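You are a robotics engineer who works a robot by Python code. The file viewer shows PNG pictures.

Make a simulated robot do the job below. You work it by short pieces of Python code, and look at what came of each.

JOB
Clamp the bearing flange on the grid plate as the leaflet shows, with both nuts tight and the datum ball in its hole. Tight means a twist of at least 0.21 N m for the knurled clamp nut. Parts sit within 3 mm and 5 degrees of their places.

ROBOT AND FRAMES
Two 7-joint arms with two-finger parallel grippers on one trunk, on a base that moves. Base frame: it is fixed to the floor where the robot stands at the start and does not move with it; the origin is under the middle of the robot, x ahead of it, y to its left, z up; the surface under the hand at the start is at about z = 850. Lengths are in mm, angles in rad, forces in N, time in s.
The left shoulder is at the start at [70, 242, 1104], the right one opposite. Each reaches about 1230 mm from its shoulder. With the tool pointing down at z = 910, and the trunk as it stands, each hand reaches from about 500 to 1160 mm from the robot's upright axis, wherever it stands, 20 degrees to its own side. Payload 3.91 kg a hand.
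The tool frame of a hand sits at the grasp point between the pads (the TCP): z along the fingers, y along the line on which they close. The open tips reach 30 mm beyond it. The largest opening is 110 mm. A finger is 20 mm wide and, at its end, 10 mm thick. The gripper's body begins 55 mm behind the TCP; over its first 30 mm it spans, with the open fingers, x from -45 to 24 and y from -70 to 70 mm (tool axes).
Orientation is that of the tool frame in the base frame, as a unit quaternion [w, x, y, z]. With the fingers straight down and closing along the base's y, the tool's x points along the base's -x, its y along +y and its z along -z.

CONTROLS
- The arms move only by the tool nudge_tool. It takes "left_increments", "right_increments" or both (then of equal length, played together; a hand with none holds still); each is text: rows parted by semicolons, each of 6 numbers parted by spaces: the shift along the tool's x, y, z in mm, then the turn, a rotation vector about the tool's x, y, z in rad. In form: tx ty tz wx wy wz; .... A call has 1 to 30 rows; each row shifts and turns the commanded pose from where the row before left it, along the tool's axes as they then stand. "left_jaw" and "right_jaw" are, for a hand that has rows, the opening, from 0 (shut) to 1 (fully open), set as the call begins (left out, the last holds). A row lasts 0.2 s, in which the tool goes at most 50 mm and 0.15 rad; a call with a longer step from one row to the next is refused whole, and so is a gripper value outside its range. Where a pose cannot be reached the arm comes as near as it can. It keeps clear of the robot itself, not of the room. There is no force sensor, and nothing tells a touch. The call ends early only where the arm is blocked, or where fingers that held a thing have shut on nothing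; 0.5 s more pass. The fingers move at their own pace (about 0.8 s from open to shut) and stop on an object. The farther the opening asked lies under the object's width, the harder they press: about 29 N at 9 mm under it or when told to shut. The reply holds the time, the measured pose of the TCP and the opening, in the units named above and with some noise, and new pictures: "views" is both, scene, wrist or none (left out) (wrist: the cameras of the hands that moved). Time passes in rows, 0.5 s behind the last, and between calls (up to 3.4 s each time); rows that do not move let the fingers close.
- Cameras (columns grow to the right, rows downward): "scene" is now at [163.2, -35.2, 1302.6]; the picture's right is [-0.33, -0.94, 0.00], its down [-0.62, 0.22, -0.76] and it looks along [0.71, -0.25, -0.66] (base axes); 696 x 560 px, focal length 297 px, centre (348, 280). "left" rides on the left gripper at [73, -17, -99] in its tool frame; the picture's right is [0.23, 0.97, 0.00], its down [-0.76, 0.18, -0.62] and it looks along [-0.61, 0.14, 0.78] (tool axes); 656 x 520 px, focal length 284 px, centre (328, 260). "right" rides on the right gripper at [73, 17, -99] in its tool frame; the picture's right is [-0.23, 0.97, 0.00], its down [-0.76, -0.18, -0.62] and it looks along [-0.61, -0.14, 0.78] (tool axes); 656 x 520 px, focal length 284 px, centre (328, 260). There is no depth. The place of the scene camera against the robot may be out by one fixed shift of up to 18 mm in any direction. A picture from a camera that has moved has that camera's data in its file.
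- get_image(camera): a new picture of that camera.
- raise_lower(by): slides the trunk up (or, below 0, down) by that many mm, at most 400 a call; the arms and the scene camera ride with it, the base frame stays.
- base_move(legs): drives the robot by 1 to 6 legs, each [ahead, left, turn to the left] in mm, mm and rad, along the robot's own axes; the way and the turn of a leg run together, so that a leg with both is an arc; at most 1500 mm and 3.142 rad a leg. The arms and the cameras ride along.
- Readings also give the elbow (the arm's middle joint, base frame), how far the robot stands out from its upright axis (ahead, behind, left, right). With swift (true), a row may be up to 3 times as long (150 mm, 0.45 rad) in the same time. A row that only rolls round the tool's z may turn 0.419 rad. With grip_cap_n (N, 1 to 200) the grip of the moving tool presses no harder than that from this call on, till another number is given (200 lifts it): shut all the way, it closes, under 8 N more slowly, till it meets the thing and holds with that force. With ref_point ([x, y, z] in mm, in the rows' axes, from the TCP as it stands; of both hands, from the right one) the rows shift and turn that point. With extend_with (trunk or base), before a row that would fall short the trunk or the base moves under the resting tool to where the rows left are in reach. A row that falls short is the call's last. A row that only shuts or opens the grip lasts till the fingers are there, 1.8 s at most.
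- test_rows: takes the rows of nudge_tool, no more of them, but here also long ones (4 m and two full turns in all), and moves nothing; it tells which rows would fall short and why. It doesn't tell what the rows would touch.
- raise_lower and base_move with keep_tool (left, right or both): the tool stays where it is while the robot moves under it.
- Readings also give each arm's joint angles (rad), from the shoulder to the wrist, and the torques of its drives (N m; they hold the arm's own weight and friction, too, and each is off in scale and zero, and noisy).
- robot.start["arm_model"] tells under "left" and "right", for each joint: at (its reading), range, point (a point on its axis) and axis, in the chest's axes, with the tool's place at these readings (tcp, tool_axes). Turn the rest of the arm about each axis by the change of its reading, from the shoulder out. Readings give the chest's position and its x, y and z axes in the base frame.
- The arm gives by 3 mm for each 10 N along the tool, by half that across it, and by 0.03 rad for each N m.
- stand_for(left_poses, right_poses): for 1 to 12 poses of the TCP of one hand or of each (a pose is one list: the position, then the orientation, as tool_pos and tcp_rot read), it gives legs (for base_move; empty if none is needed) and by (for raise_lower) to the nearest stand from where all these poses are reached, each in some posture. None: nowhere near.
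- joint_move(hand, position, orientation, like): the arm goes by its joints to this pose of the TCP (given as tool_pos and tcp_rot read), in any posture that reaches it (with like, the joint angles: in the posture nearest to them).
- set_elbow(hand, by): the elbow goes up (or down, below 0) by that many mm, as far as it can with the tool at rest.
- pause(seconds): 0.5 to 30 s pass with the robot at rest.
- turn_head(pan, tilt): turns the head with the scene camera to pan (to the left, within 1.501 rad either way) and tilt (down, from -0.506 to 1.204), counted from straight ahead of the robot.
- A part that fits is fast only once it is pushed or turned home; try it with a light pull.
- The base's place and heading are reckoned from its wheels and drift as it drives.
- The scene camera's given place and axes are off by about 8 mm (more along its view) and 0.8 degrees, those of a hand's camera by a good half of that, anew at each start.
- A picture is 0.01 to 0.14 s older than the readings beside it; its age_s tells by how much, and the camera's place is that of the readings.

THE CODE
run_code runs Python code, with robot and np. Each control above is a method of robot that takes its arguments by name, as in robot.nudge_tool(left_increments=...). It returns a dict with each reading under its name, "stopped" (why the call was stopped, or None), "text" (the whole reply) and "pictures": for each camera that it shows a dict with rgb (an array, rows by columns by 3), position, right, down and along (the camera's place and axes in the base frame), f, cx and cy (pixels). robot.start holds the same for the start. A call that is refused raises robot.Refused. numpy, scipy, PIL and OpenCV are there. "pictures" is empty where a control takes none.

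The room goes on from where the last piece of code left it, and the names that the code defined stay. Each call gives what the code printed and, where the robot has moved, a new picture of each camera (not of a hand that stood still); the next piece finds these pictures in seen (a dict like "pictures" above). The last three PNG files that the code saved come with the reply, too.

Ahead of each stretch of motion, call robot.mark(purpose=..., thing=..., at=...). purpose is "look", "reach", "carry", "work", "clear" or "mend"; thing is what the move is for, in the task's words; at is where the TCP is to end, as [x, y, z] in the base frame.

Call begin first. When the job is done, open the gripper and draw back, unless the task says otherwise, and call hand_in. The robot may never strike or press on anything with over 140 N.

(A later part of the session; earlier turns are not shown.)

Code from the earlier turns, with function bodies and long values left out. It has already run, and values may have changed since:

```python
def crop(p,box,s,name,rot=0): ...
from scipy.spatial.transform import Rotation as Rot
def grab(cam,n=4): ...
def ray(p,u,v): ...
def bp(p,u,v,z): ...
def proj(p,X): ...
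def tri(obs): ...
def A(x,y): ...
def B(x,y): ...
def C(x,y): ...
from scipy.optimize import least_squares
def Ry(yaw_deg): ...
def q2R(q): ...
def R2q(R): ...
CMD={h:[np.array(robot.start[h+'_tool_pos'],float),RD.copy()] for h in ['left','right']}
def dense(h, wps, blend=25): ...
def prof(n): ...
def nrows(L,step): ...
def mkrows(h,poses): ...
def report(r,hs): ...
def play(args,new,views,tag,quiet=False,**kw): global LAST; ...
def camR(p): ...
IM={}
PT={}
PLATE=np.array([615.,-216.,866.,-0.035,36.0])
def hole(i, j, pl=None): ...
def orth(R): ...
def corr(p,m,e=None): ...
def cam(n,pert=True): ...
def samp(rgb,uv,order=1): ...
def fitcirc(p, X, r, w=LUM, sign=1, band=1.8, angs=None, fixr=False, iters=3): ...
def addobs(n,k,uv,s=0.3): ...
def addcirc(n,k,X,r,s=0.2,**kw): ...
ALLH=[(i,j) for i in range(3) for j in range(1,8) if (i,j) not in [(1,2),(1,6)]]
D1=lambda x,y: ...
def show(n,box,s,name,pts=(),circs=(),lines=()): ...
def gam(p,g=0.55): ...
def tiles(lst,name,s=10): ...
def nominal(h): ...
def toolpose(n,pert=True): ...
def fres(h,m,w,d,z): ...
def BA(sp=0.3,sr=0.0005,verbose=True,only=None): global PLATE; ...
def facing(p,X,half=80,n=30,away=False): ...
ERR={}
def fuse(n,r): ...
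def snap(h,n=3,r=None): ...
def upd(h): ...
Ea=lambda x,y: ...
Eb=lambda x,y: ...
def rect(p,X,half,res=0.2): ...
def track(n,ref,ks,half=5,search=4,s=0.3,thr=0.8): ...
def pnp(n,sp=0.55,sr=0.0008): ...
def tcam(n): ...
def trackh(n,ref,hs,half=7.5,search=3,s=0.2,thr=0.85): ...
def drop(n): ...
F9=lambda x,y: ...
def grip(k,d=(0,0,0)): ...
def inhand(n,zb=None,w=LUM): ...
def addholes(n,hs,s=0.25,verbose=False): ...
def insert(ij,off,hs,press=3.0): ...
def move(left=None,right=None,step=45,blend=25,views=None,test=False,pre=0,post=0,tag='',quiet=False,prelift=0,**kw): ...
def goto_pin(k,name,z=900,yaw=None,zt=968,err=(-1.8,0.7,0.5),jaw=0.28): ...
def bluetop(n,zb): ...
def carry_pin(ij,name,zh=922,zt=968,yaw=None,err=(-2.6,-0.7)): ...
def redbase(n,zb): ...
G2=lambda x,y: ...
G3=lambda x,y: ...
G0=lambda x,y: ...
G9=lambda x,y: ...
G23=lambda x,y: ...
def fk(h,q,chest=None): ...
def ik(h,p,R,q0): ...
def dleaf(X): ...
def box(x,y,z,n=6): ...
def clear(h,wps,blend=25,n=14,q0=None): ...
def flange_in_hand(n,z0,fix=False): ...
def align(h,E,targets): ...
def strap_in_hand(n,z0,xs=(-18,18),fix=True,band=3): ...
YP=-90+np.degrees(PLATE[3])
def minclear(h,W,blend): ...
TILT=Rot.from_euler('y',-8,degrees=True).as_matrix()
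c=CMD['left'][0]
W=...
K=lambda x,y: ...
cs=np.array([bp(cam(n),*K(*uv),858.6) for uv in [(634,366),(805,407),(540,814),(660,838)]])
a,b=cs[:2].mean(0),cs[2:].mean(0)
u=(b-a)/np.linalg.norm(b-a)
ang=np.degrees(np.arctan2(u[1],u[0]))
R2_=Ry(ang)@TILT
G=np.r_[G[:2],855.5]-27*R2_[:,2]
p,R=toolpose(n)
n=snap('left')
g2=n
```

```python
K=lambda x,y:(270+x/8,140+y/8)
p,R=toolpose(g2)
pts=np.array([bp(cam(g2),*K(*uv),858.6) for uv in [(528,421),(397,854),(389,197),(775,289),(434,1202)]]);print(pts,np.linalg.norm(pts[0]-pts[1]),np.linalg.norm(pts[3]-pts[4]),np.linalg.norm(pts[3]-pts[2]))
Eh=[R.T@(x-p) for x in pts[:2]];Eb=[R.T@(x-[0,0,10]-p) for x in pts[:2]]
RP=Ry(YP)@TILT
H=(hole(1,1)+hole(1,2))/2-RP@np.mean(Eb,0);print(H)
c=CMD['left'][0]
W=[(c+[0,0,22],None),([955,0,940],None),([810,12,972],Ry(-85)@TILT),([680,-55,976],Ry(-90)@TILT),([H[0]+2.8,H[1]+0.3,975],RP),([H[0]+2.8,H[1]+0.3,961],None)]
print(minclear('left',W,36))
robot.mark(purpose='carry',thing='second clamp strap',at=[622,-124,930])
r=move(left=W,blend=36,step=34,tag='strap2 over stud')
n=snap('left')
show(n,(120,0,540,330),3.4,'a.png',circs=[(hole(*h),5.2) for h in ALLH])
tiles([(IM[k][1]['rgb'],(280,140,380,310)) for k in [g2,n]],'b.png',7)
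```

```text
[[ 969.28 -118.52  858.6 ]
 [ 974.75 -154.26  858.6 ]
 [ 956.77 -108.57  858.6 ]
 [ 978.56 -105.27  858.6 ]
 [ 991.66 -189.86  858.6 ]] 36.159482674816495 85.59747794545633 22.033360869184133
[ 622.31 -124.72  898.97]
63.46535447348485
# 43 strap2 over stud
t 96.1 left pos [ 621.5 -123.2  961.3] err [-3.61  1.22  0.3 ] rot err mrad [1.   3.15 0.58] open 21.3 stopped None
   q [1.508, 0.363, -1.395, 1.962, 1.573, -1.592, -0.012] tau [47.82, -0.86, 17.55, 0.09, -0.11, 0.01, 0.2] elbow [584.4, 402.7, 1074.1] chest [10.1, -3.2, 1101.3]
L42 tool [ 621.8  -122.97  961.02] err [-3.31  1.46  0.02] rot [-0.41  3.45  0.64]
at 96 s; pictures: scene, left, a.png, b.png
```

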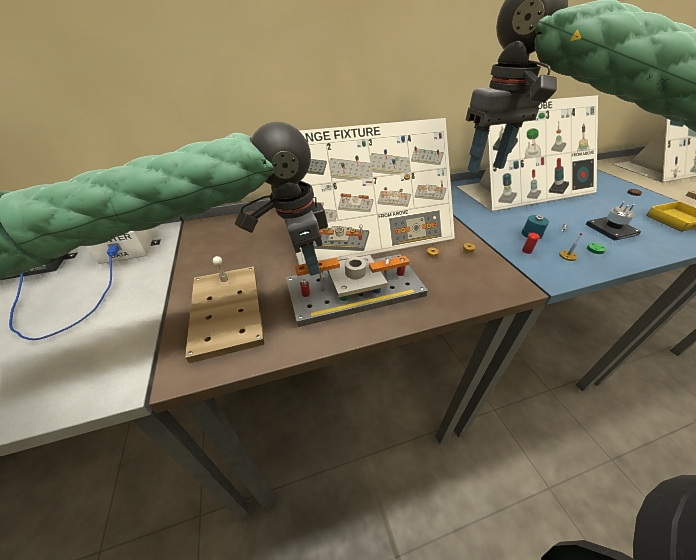

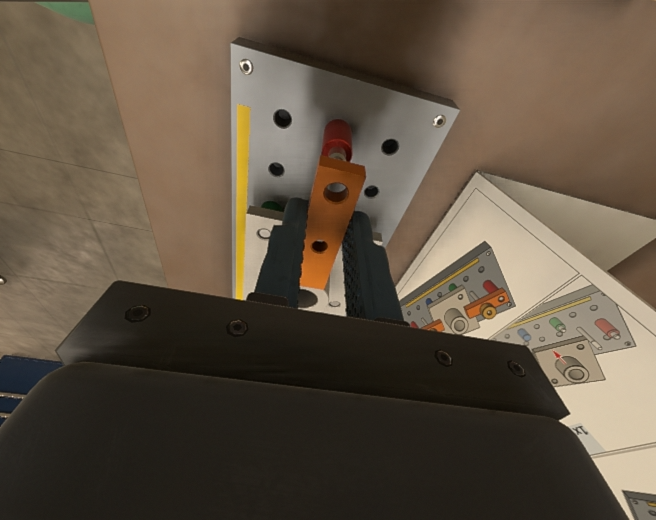

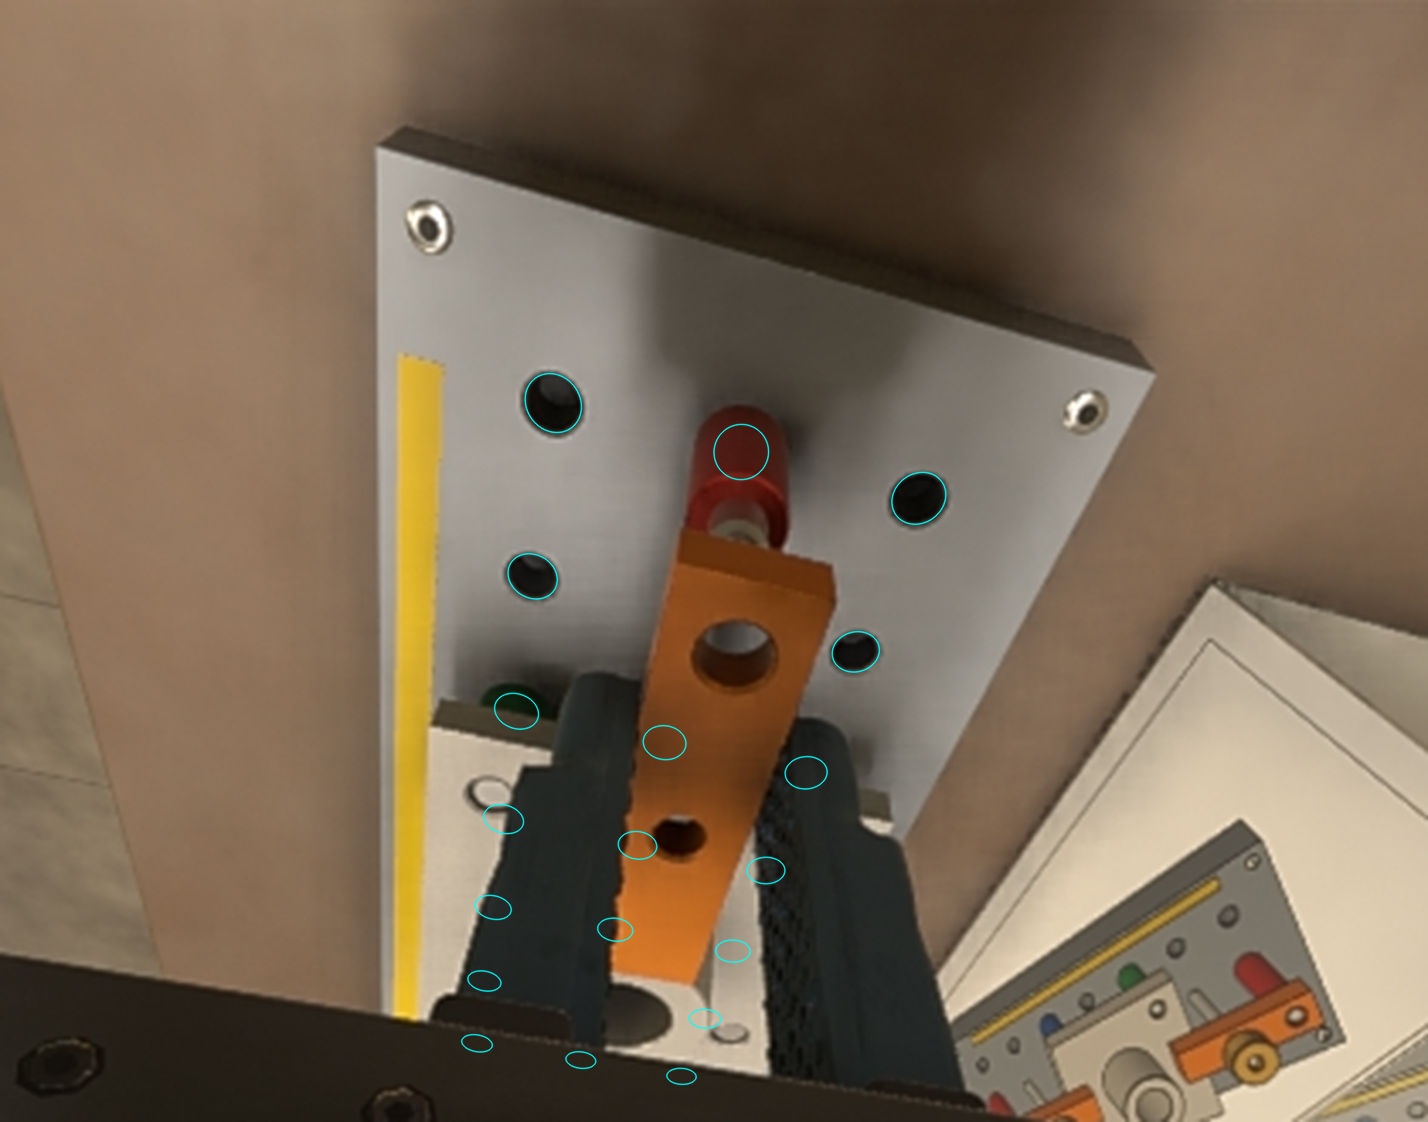

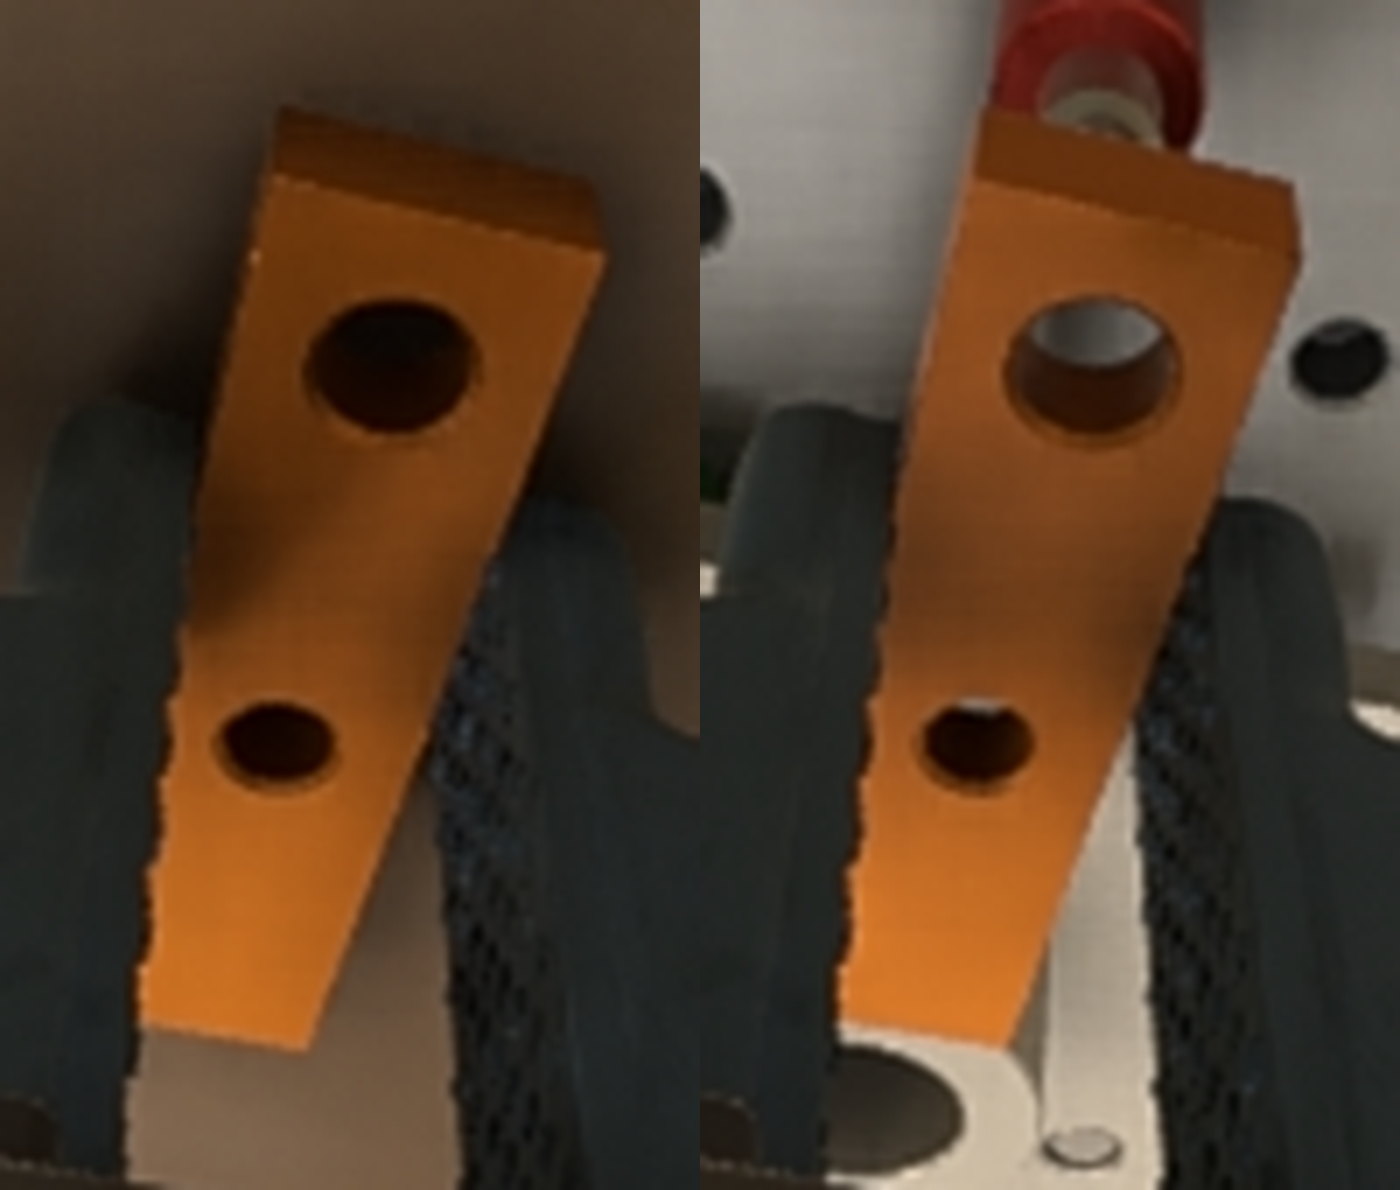

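```python
hs=[(0,1),(0,2),(2,1),(2,2)]
addholes(n,hs);pnp(n)
d,Q=align('left',Eb,[hole(1,1),hole(1,2)])
assert np.linalg.norm(d[:2])<3
c,Rc=CMD['left']
r=move(left=[([c[0]+d[0],c[1]+d[1],c[2]-3],Q@Rc),([c[0]+d[0],c[1]+d[1],926.8],None)],step=5,blend=1.5,tag='strap2 down')
n=snap('left');addholes(n,hs[:3],0.3);p,R=pnp(n);align('left',Eh,[hole(1,1),hole(1,2)])
crop(IM[n][1],(200,60,460,330),5,'a.png')
crop(grab('scene',3),(280,220,440,340),8,'b.png')
Rw=grab('right',4);crop(Rw,(260,120,410,190),9,'c.png')
```

```text
L42 holes 4 e [0.5  0.21 0.33 0.08]
L42 pnp 4 rms 0.22 [ 0.04 -0.05  0.36 -0.09  0.1   0.37]
L42 tool [ 621.86 -123.02  961.4 ] err [-3.25  1.4   0.4 ] rot [-0.51  3.54  1.01]
now [[ 622.23 -104.52  928.21]
 [ 620.98 -140.66  928.41]] shift [  0.57  -1.68 -62.43] yaw mrad -1.517224391033554
# 44 strap2 down
t 98.3 left pos [ 622.7 -124.9  936.5] err [-2.98  1.21  9.7 ] rot err mrad [-6.18  1.98  3.59] open 21.4 stopped None
   q [1.484, 0.363, -1.426, 1.958, 1.536, -1.562, -0.019] tau [36.44, -3.88, 7.42, -0.38, -0.39, 0.71, 0.12] elbow [585.3, 401.2, 1063.2] chest [7.7, -2.5, 1103.8]
L43 tool [ 622.37 -124.91  936.24] err [-3.31  1.2   9.44] rot [-5.72  2.01  3.45]
L43 holes 3 e [0.32 0.15 0.15]
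L43 pnp 3 rms 0.07 [ 0.27  0.13 -0.05  0.06 -0.08  0.06]
L43 tool [ 622.65 -124.77  936.18] err [-3.03  1.33  9.38] rot [-5.66  1.93  3.51]
now [[ 623.12 -106.34  912.9 ]
 [ 621.9  -142.48  913.28]] shift [ -0.33   0.13 -47.21] yaw mrad -2.493855682072184
at 98 s; pictures: scene, left, a.png, b.png, c.png
```

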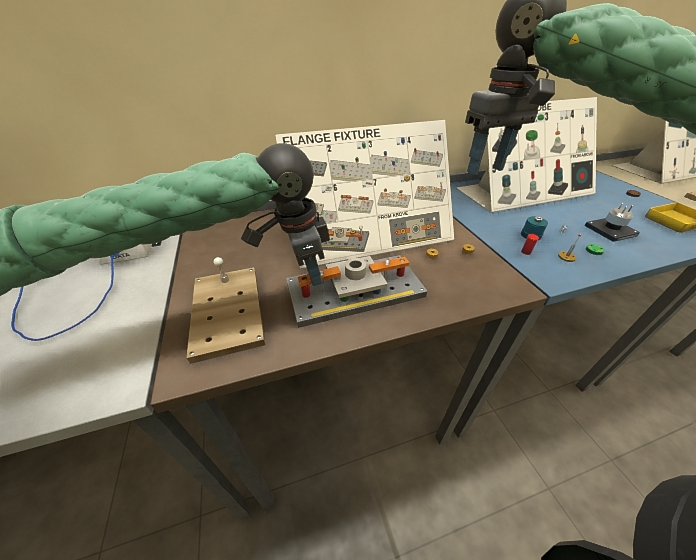

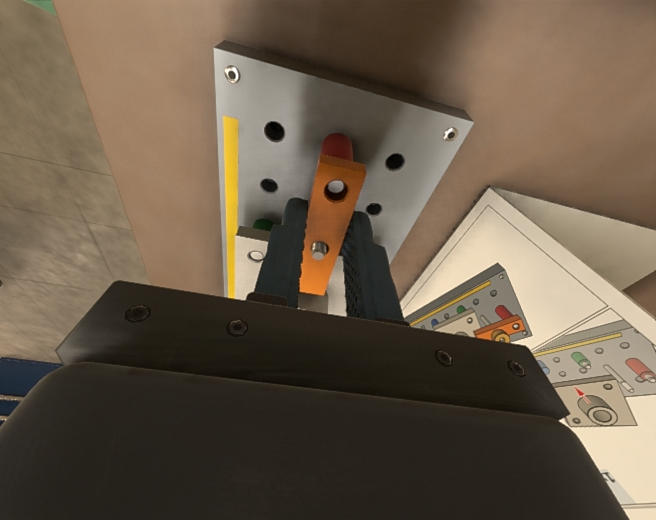

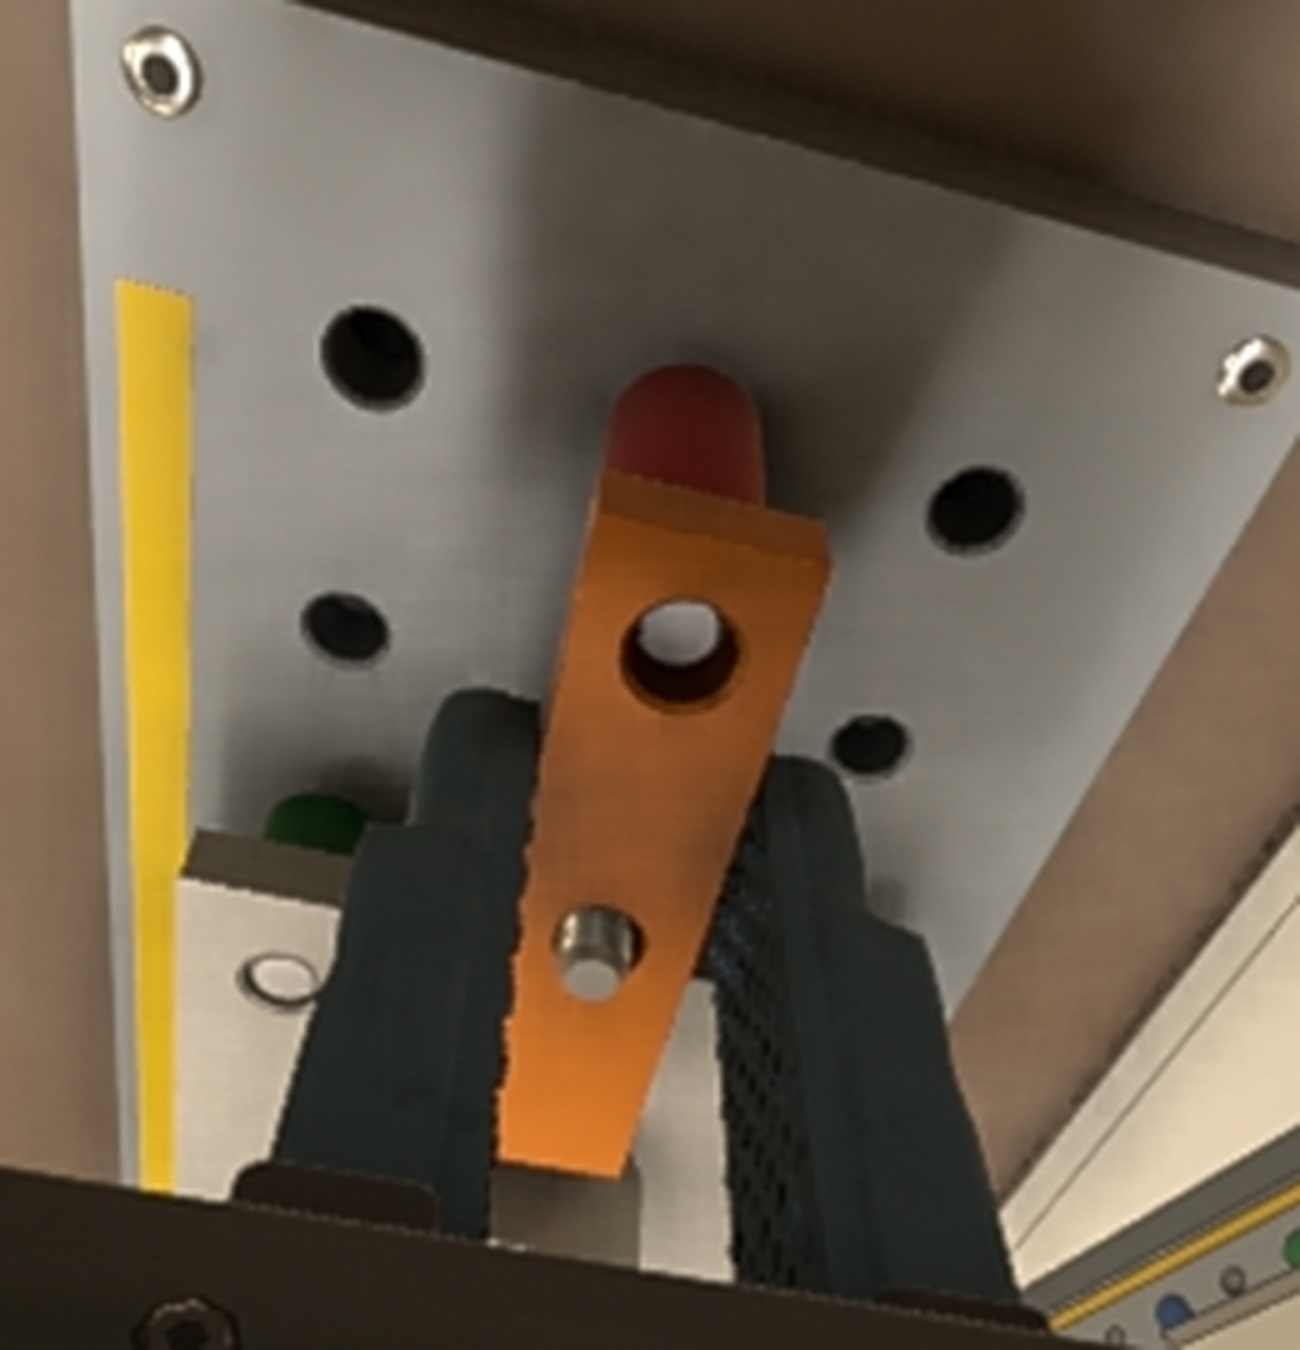

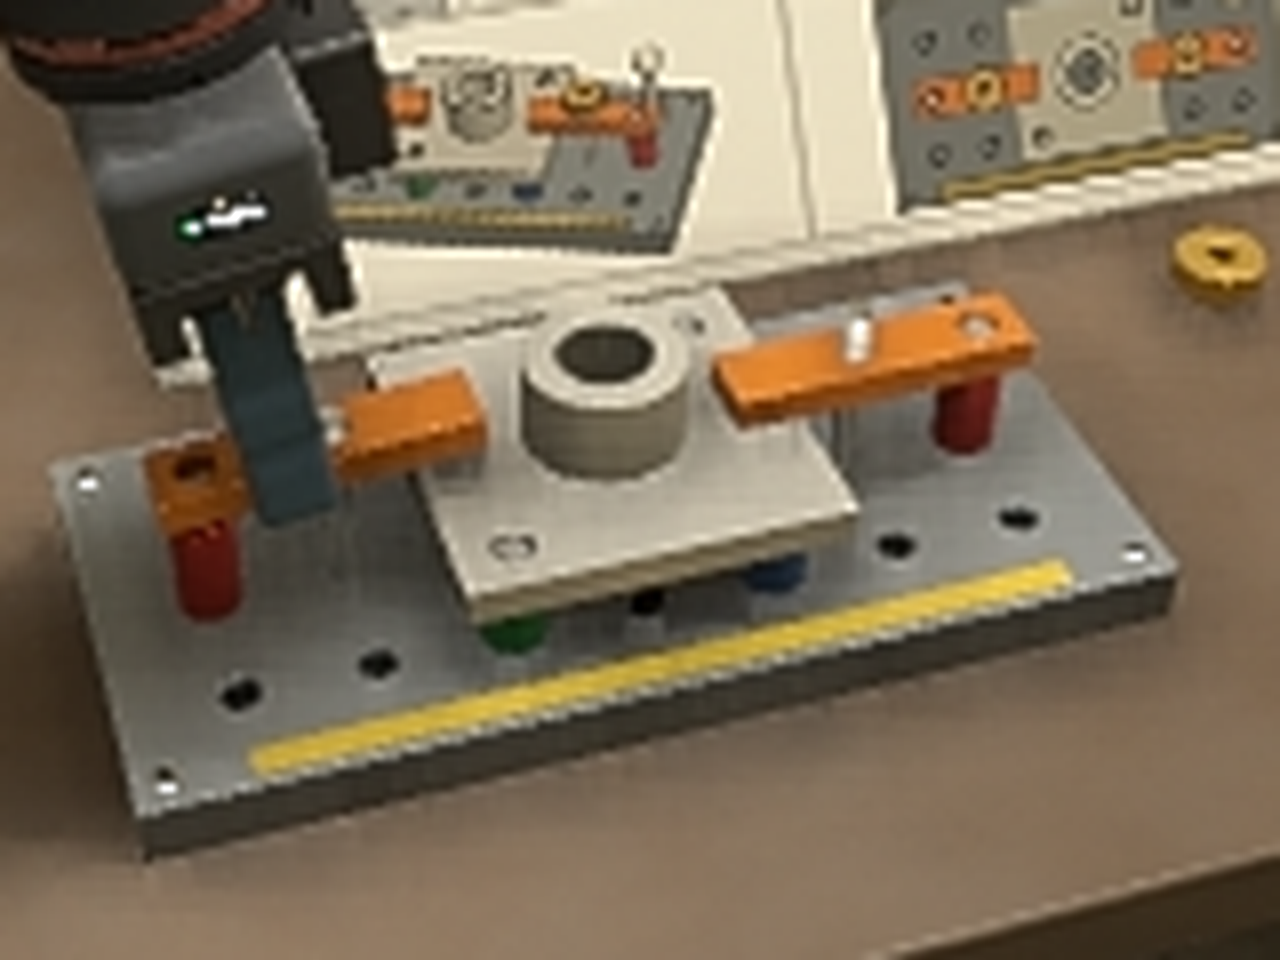

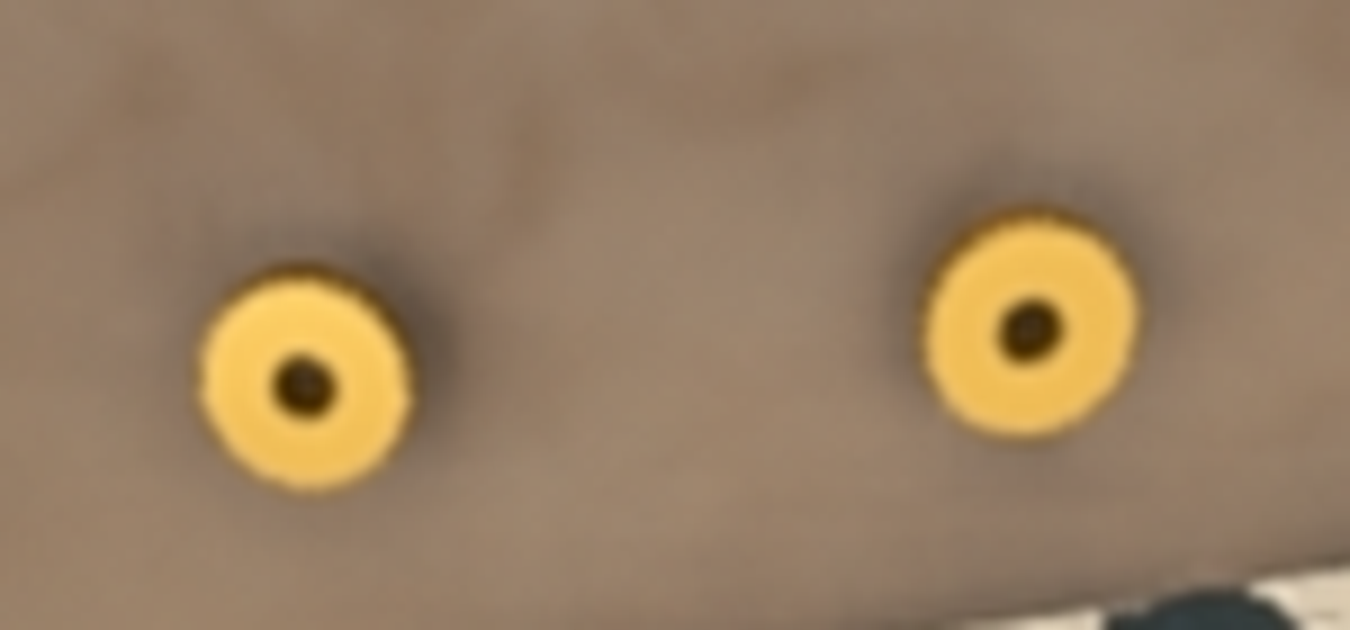

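```python
def fit_strap(n,obs,x0):
    q=cam(n);M=np.array([o[0] for o in obs],float);U=np.array([o[1] for o in obs])
    def W_(x): return x[:3]+M@(Rot.from_euler('ZYX',x[3:]).as_matrix()).T
    s=least_squares(lambda x:np.r_[(proj(q,W_(x))-U).ravel()/0.3,x[5]/0.01],x0,x_scale=[1,1,1,.02,.02,.02])
    print(n,'mid hole',s.x[:3],'yaw,pitch(toe down),roll',np.degrees(s.x[3:]),'res',(proj(q,W_(s.x))-U).ravel(),'sd',np.sqrt(np.diag(np.linalg.inv(s.jac.T@s.jac)))*[1,1,1,57,57,57]);return s.x
MOD=[(-36,0,0),(-48,-11,0),(-48,11,0),(-48,11,-10),(-48,-11,-10),(37.7,11,0)]
K=lambda x,y:(200+x/5,60+y/5)
x43=fit_strap('L43',list(zip(MOD,[K(680,656),K(593,512),K(833,570),K(824,523),K(602,471),K(622,1180)])),np.r_[621,-142,913,-1.6,0,0])
K=lambda x,y:(280+(x-700)/7,140+y/7)
x42=fit_strap('L42',list(zip(MOD,[K(1092,370),K(971,173),K(1306,256),K(1294,183),K(983,108),K(1007,1052)])),np.r_[621,-142,938,-1.6,0,0])
tiles([(gam(IM[k][1],.8),(280,140,380,310)) for k in ['L42','L43']],'b.png',7)
```

```text
L43 mid hole [ 622.37 -142.93  914.34] yaw,pitch(toe down),roll [-91.65  -5.48   0.6 ] res [ 0.29  0.54  0.41 -0.04 -0.25 -0.27 -0.07  0.18 -0.39 -0.35  0.   -0.05] sd [0.12 0.29 0.43 0.14 0.32 0.42]
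L42 mid hole [ 621.45 -142.38  936.45] yaw,pitch(toe down),roll [-92.08  -1.26   0.27] res [ 0.12  0.37  0.4   0.26 -0.45 -0.12  0.03 -0.08 -0.1  -0.47 -0.    0.06] sd [0.12 0.32 0.45 0.14 0.3  0.41]
at 98 s; pictures: b.png
```

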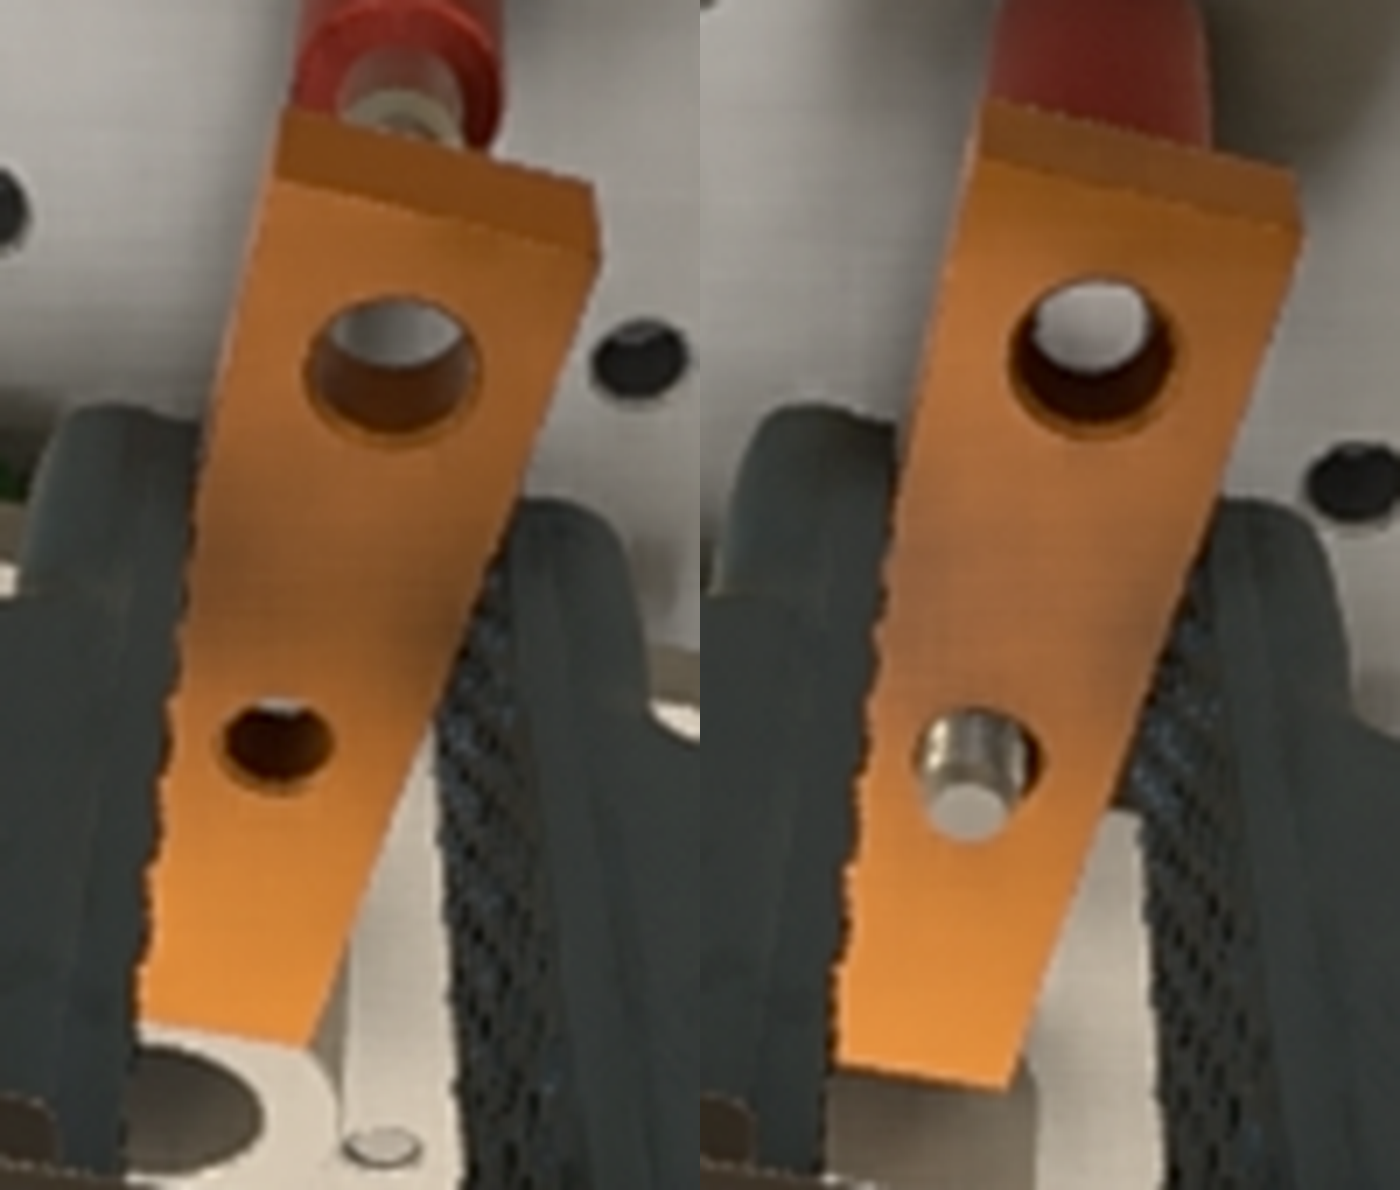

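```python
robot.mark(purpose='mend',thing='second clamp strap (level it on the stud)',at=[622,-127,931])
c,Rc=CMD['left'];e0=np.array([-3.0,1.35,0.4])
p0=np.array([c[0],c[1],936.2-e0[2]]);piv=np.r_[hole(1,2)[:2],909]
Q=Rot.from_rotvec(np.radians(4.3)*np.array([np.cos(PLATE[3]),np.sin(PLATE[3]),0])).as_matrix()
p1=piv+Q@(p0+e0-piv)-e0+[-0.3,0,0]
r=move(left=[(p0,None),(p1,Q@Rc)],step=9,blend=1,tag='level strap2')
n=snap('left');addholes(n,hs[:3],0.3);p,R=pnp(n)
tiles([(gam(IM[k][1],.8),(280,140,380,310)) for k in ['L43',n]],'b.png',7)
crop(grab('scene',3),(280,220,440,340),8,'a.png')
```

```text
# 45 level strap2
t 99.8 left pos [ 622.7 -126.6  936.7] err [-2.6   1.6  -0.34] rot err mrad [ 3.77 -0.05 -1.86] open 21.1 stopped None
   q [1.511, 0.333, -1.45, 1.941, 1.546, -1.623, -0.007] tau [47.8, -3.56, 18.23, -0.72, -0.31, 1.11, 0.13] elbow [593.1, 383.6, 1073.9] chest [9.5, -3.3, 1102.7]
L44 tool [ 622.78 -126.78  936.7 ] err [-2.52  1.42 -0.34] rot [ 4.55 -0.04 -1.68]
  bad hole L44 2 1 5.1 0.3011907562389302 0.7916666666666666
L44 holes 2 e [0.38 0.13]
L44 pnp 2 rms 0.11 [-0.48 -0.88  0.3  -0.29  0.17 -0.03]
L44 tool [ 622.29 -127.69  937.02] err [-3.02  0.51 -0.02] rot [ 4.26  0.13 -1.71]
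at 100 s; pictures: scene, left, b.png, a.png
```

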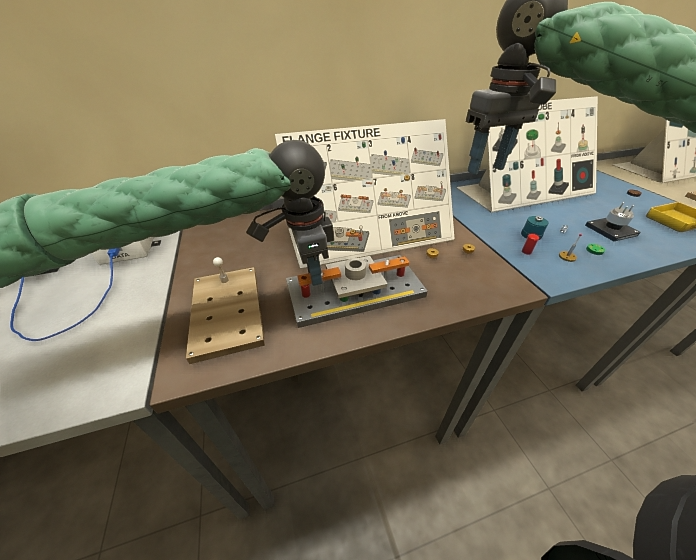

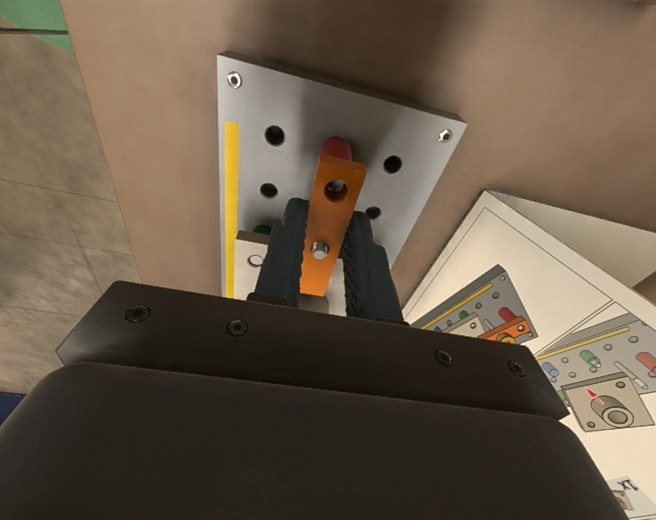

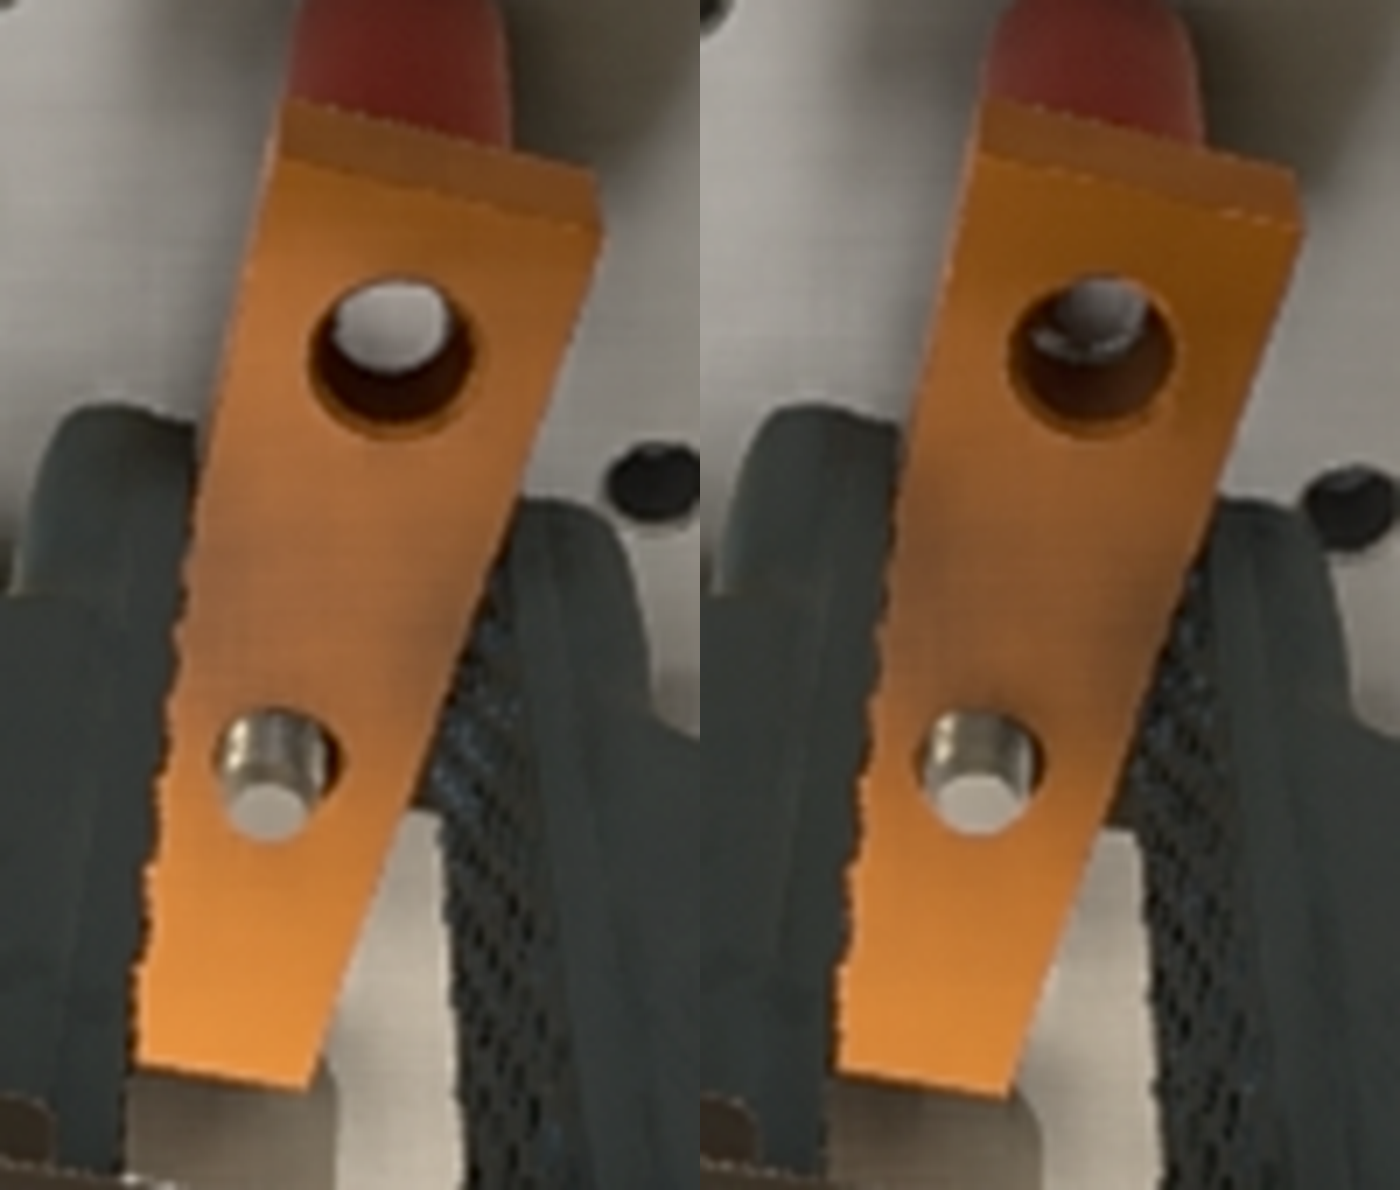

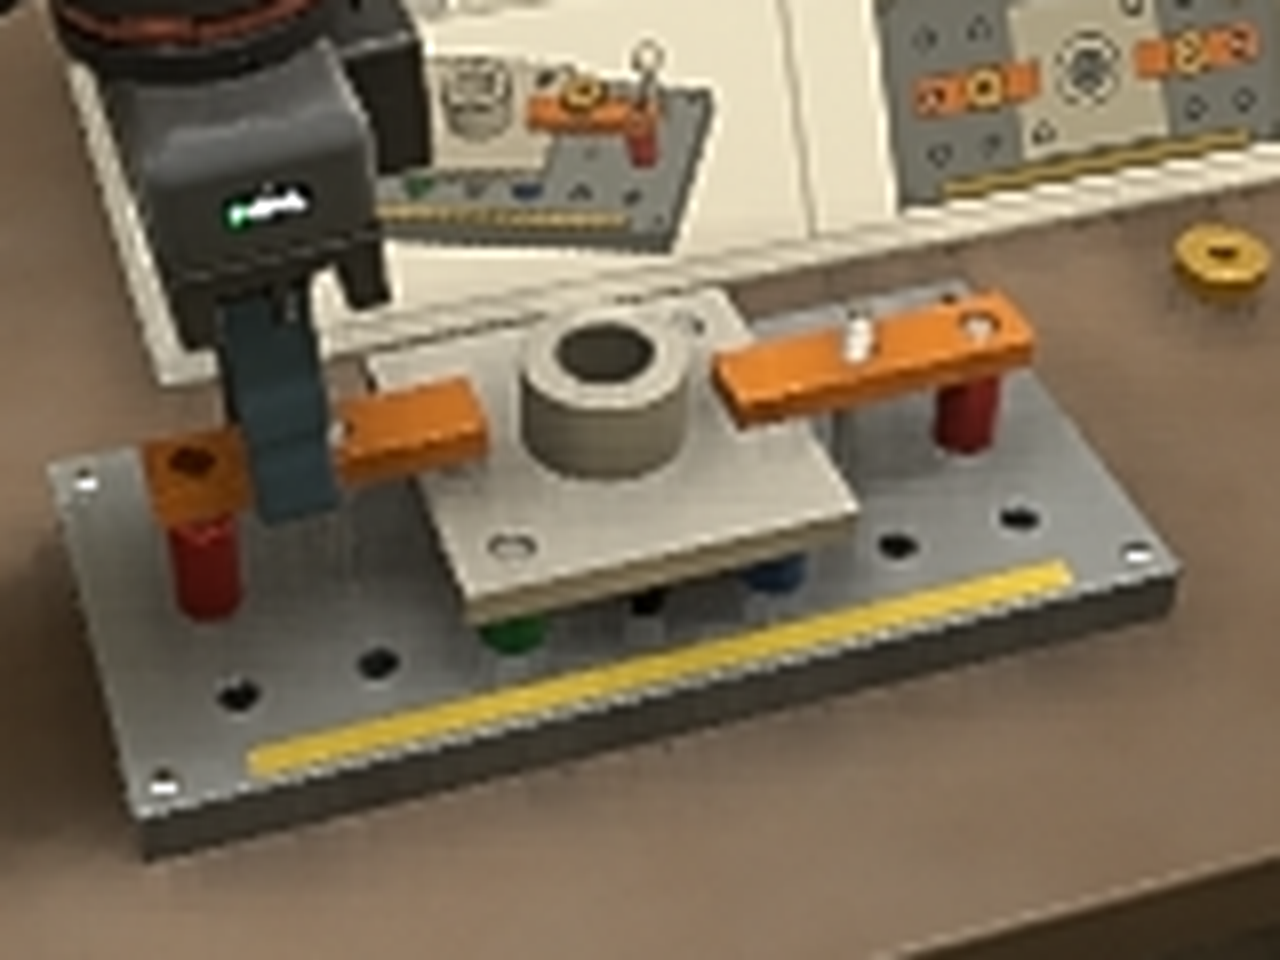

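```python
c,Rc=CMD['left']
r=move(left=[(c+[0,0.9,0],None),(c+[0,0.9,-9.5],None)],step=3,blend=0.4,tag='strap2 down again')
n=snap('left');addholes(n,hs[:3],0.3);p,R=pnp(n)
tiles([(gam(IM[k][1],.8),(280,140,380,310)) for k in ['L44',n]],'b.png',7)
crop(grab('scene',3),(280,220,440,340),8,'a.png')
```

```text
# 46 strap2 down again
t 101.2 left pos [ 622.5 -126.2  936.3] err [-2.8   1.1   8.76] rot err mrad [-9.02 -1.27 -3.25] open 21.3 stopped None
   q [1.504, 0.339, -1.445, 1.943, 1.541, -1.613, -0.012] tau [38.56, 0.99, 9.04, -2.17, -0.43, -0.54, 0.0] elbow [591.8, 388.0, 1075.8] chest [7.3, -3.8, 1102.5]
L45 tool [ 622.67 -126.92  936.49] err [-2.63  0.38  8.95] rot [-9.05 -1.88 -2.71]
L45 holes 3 e [0.3  0.15 0.22]
L45 pnp 3 rms 0.13 [-0.53 -0.29  0.16 -0.1   0.18 -0.02]
L45 tool [ 622.13 -127.21  936.66] err [-3.18  0.08  9.12] rot [-9.15 -1.7  -2.73]
at 101 s; pictures: scene, b.png, a.png
```

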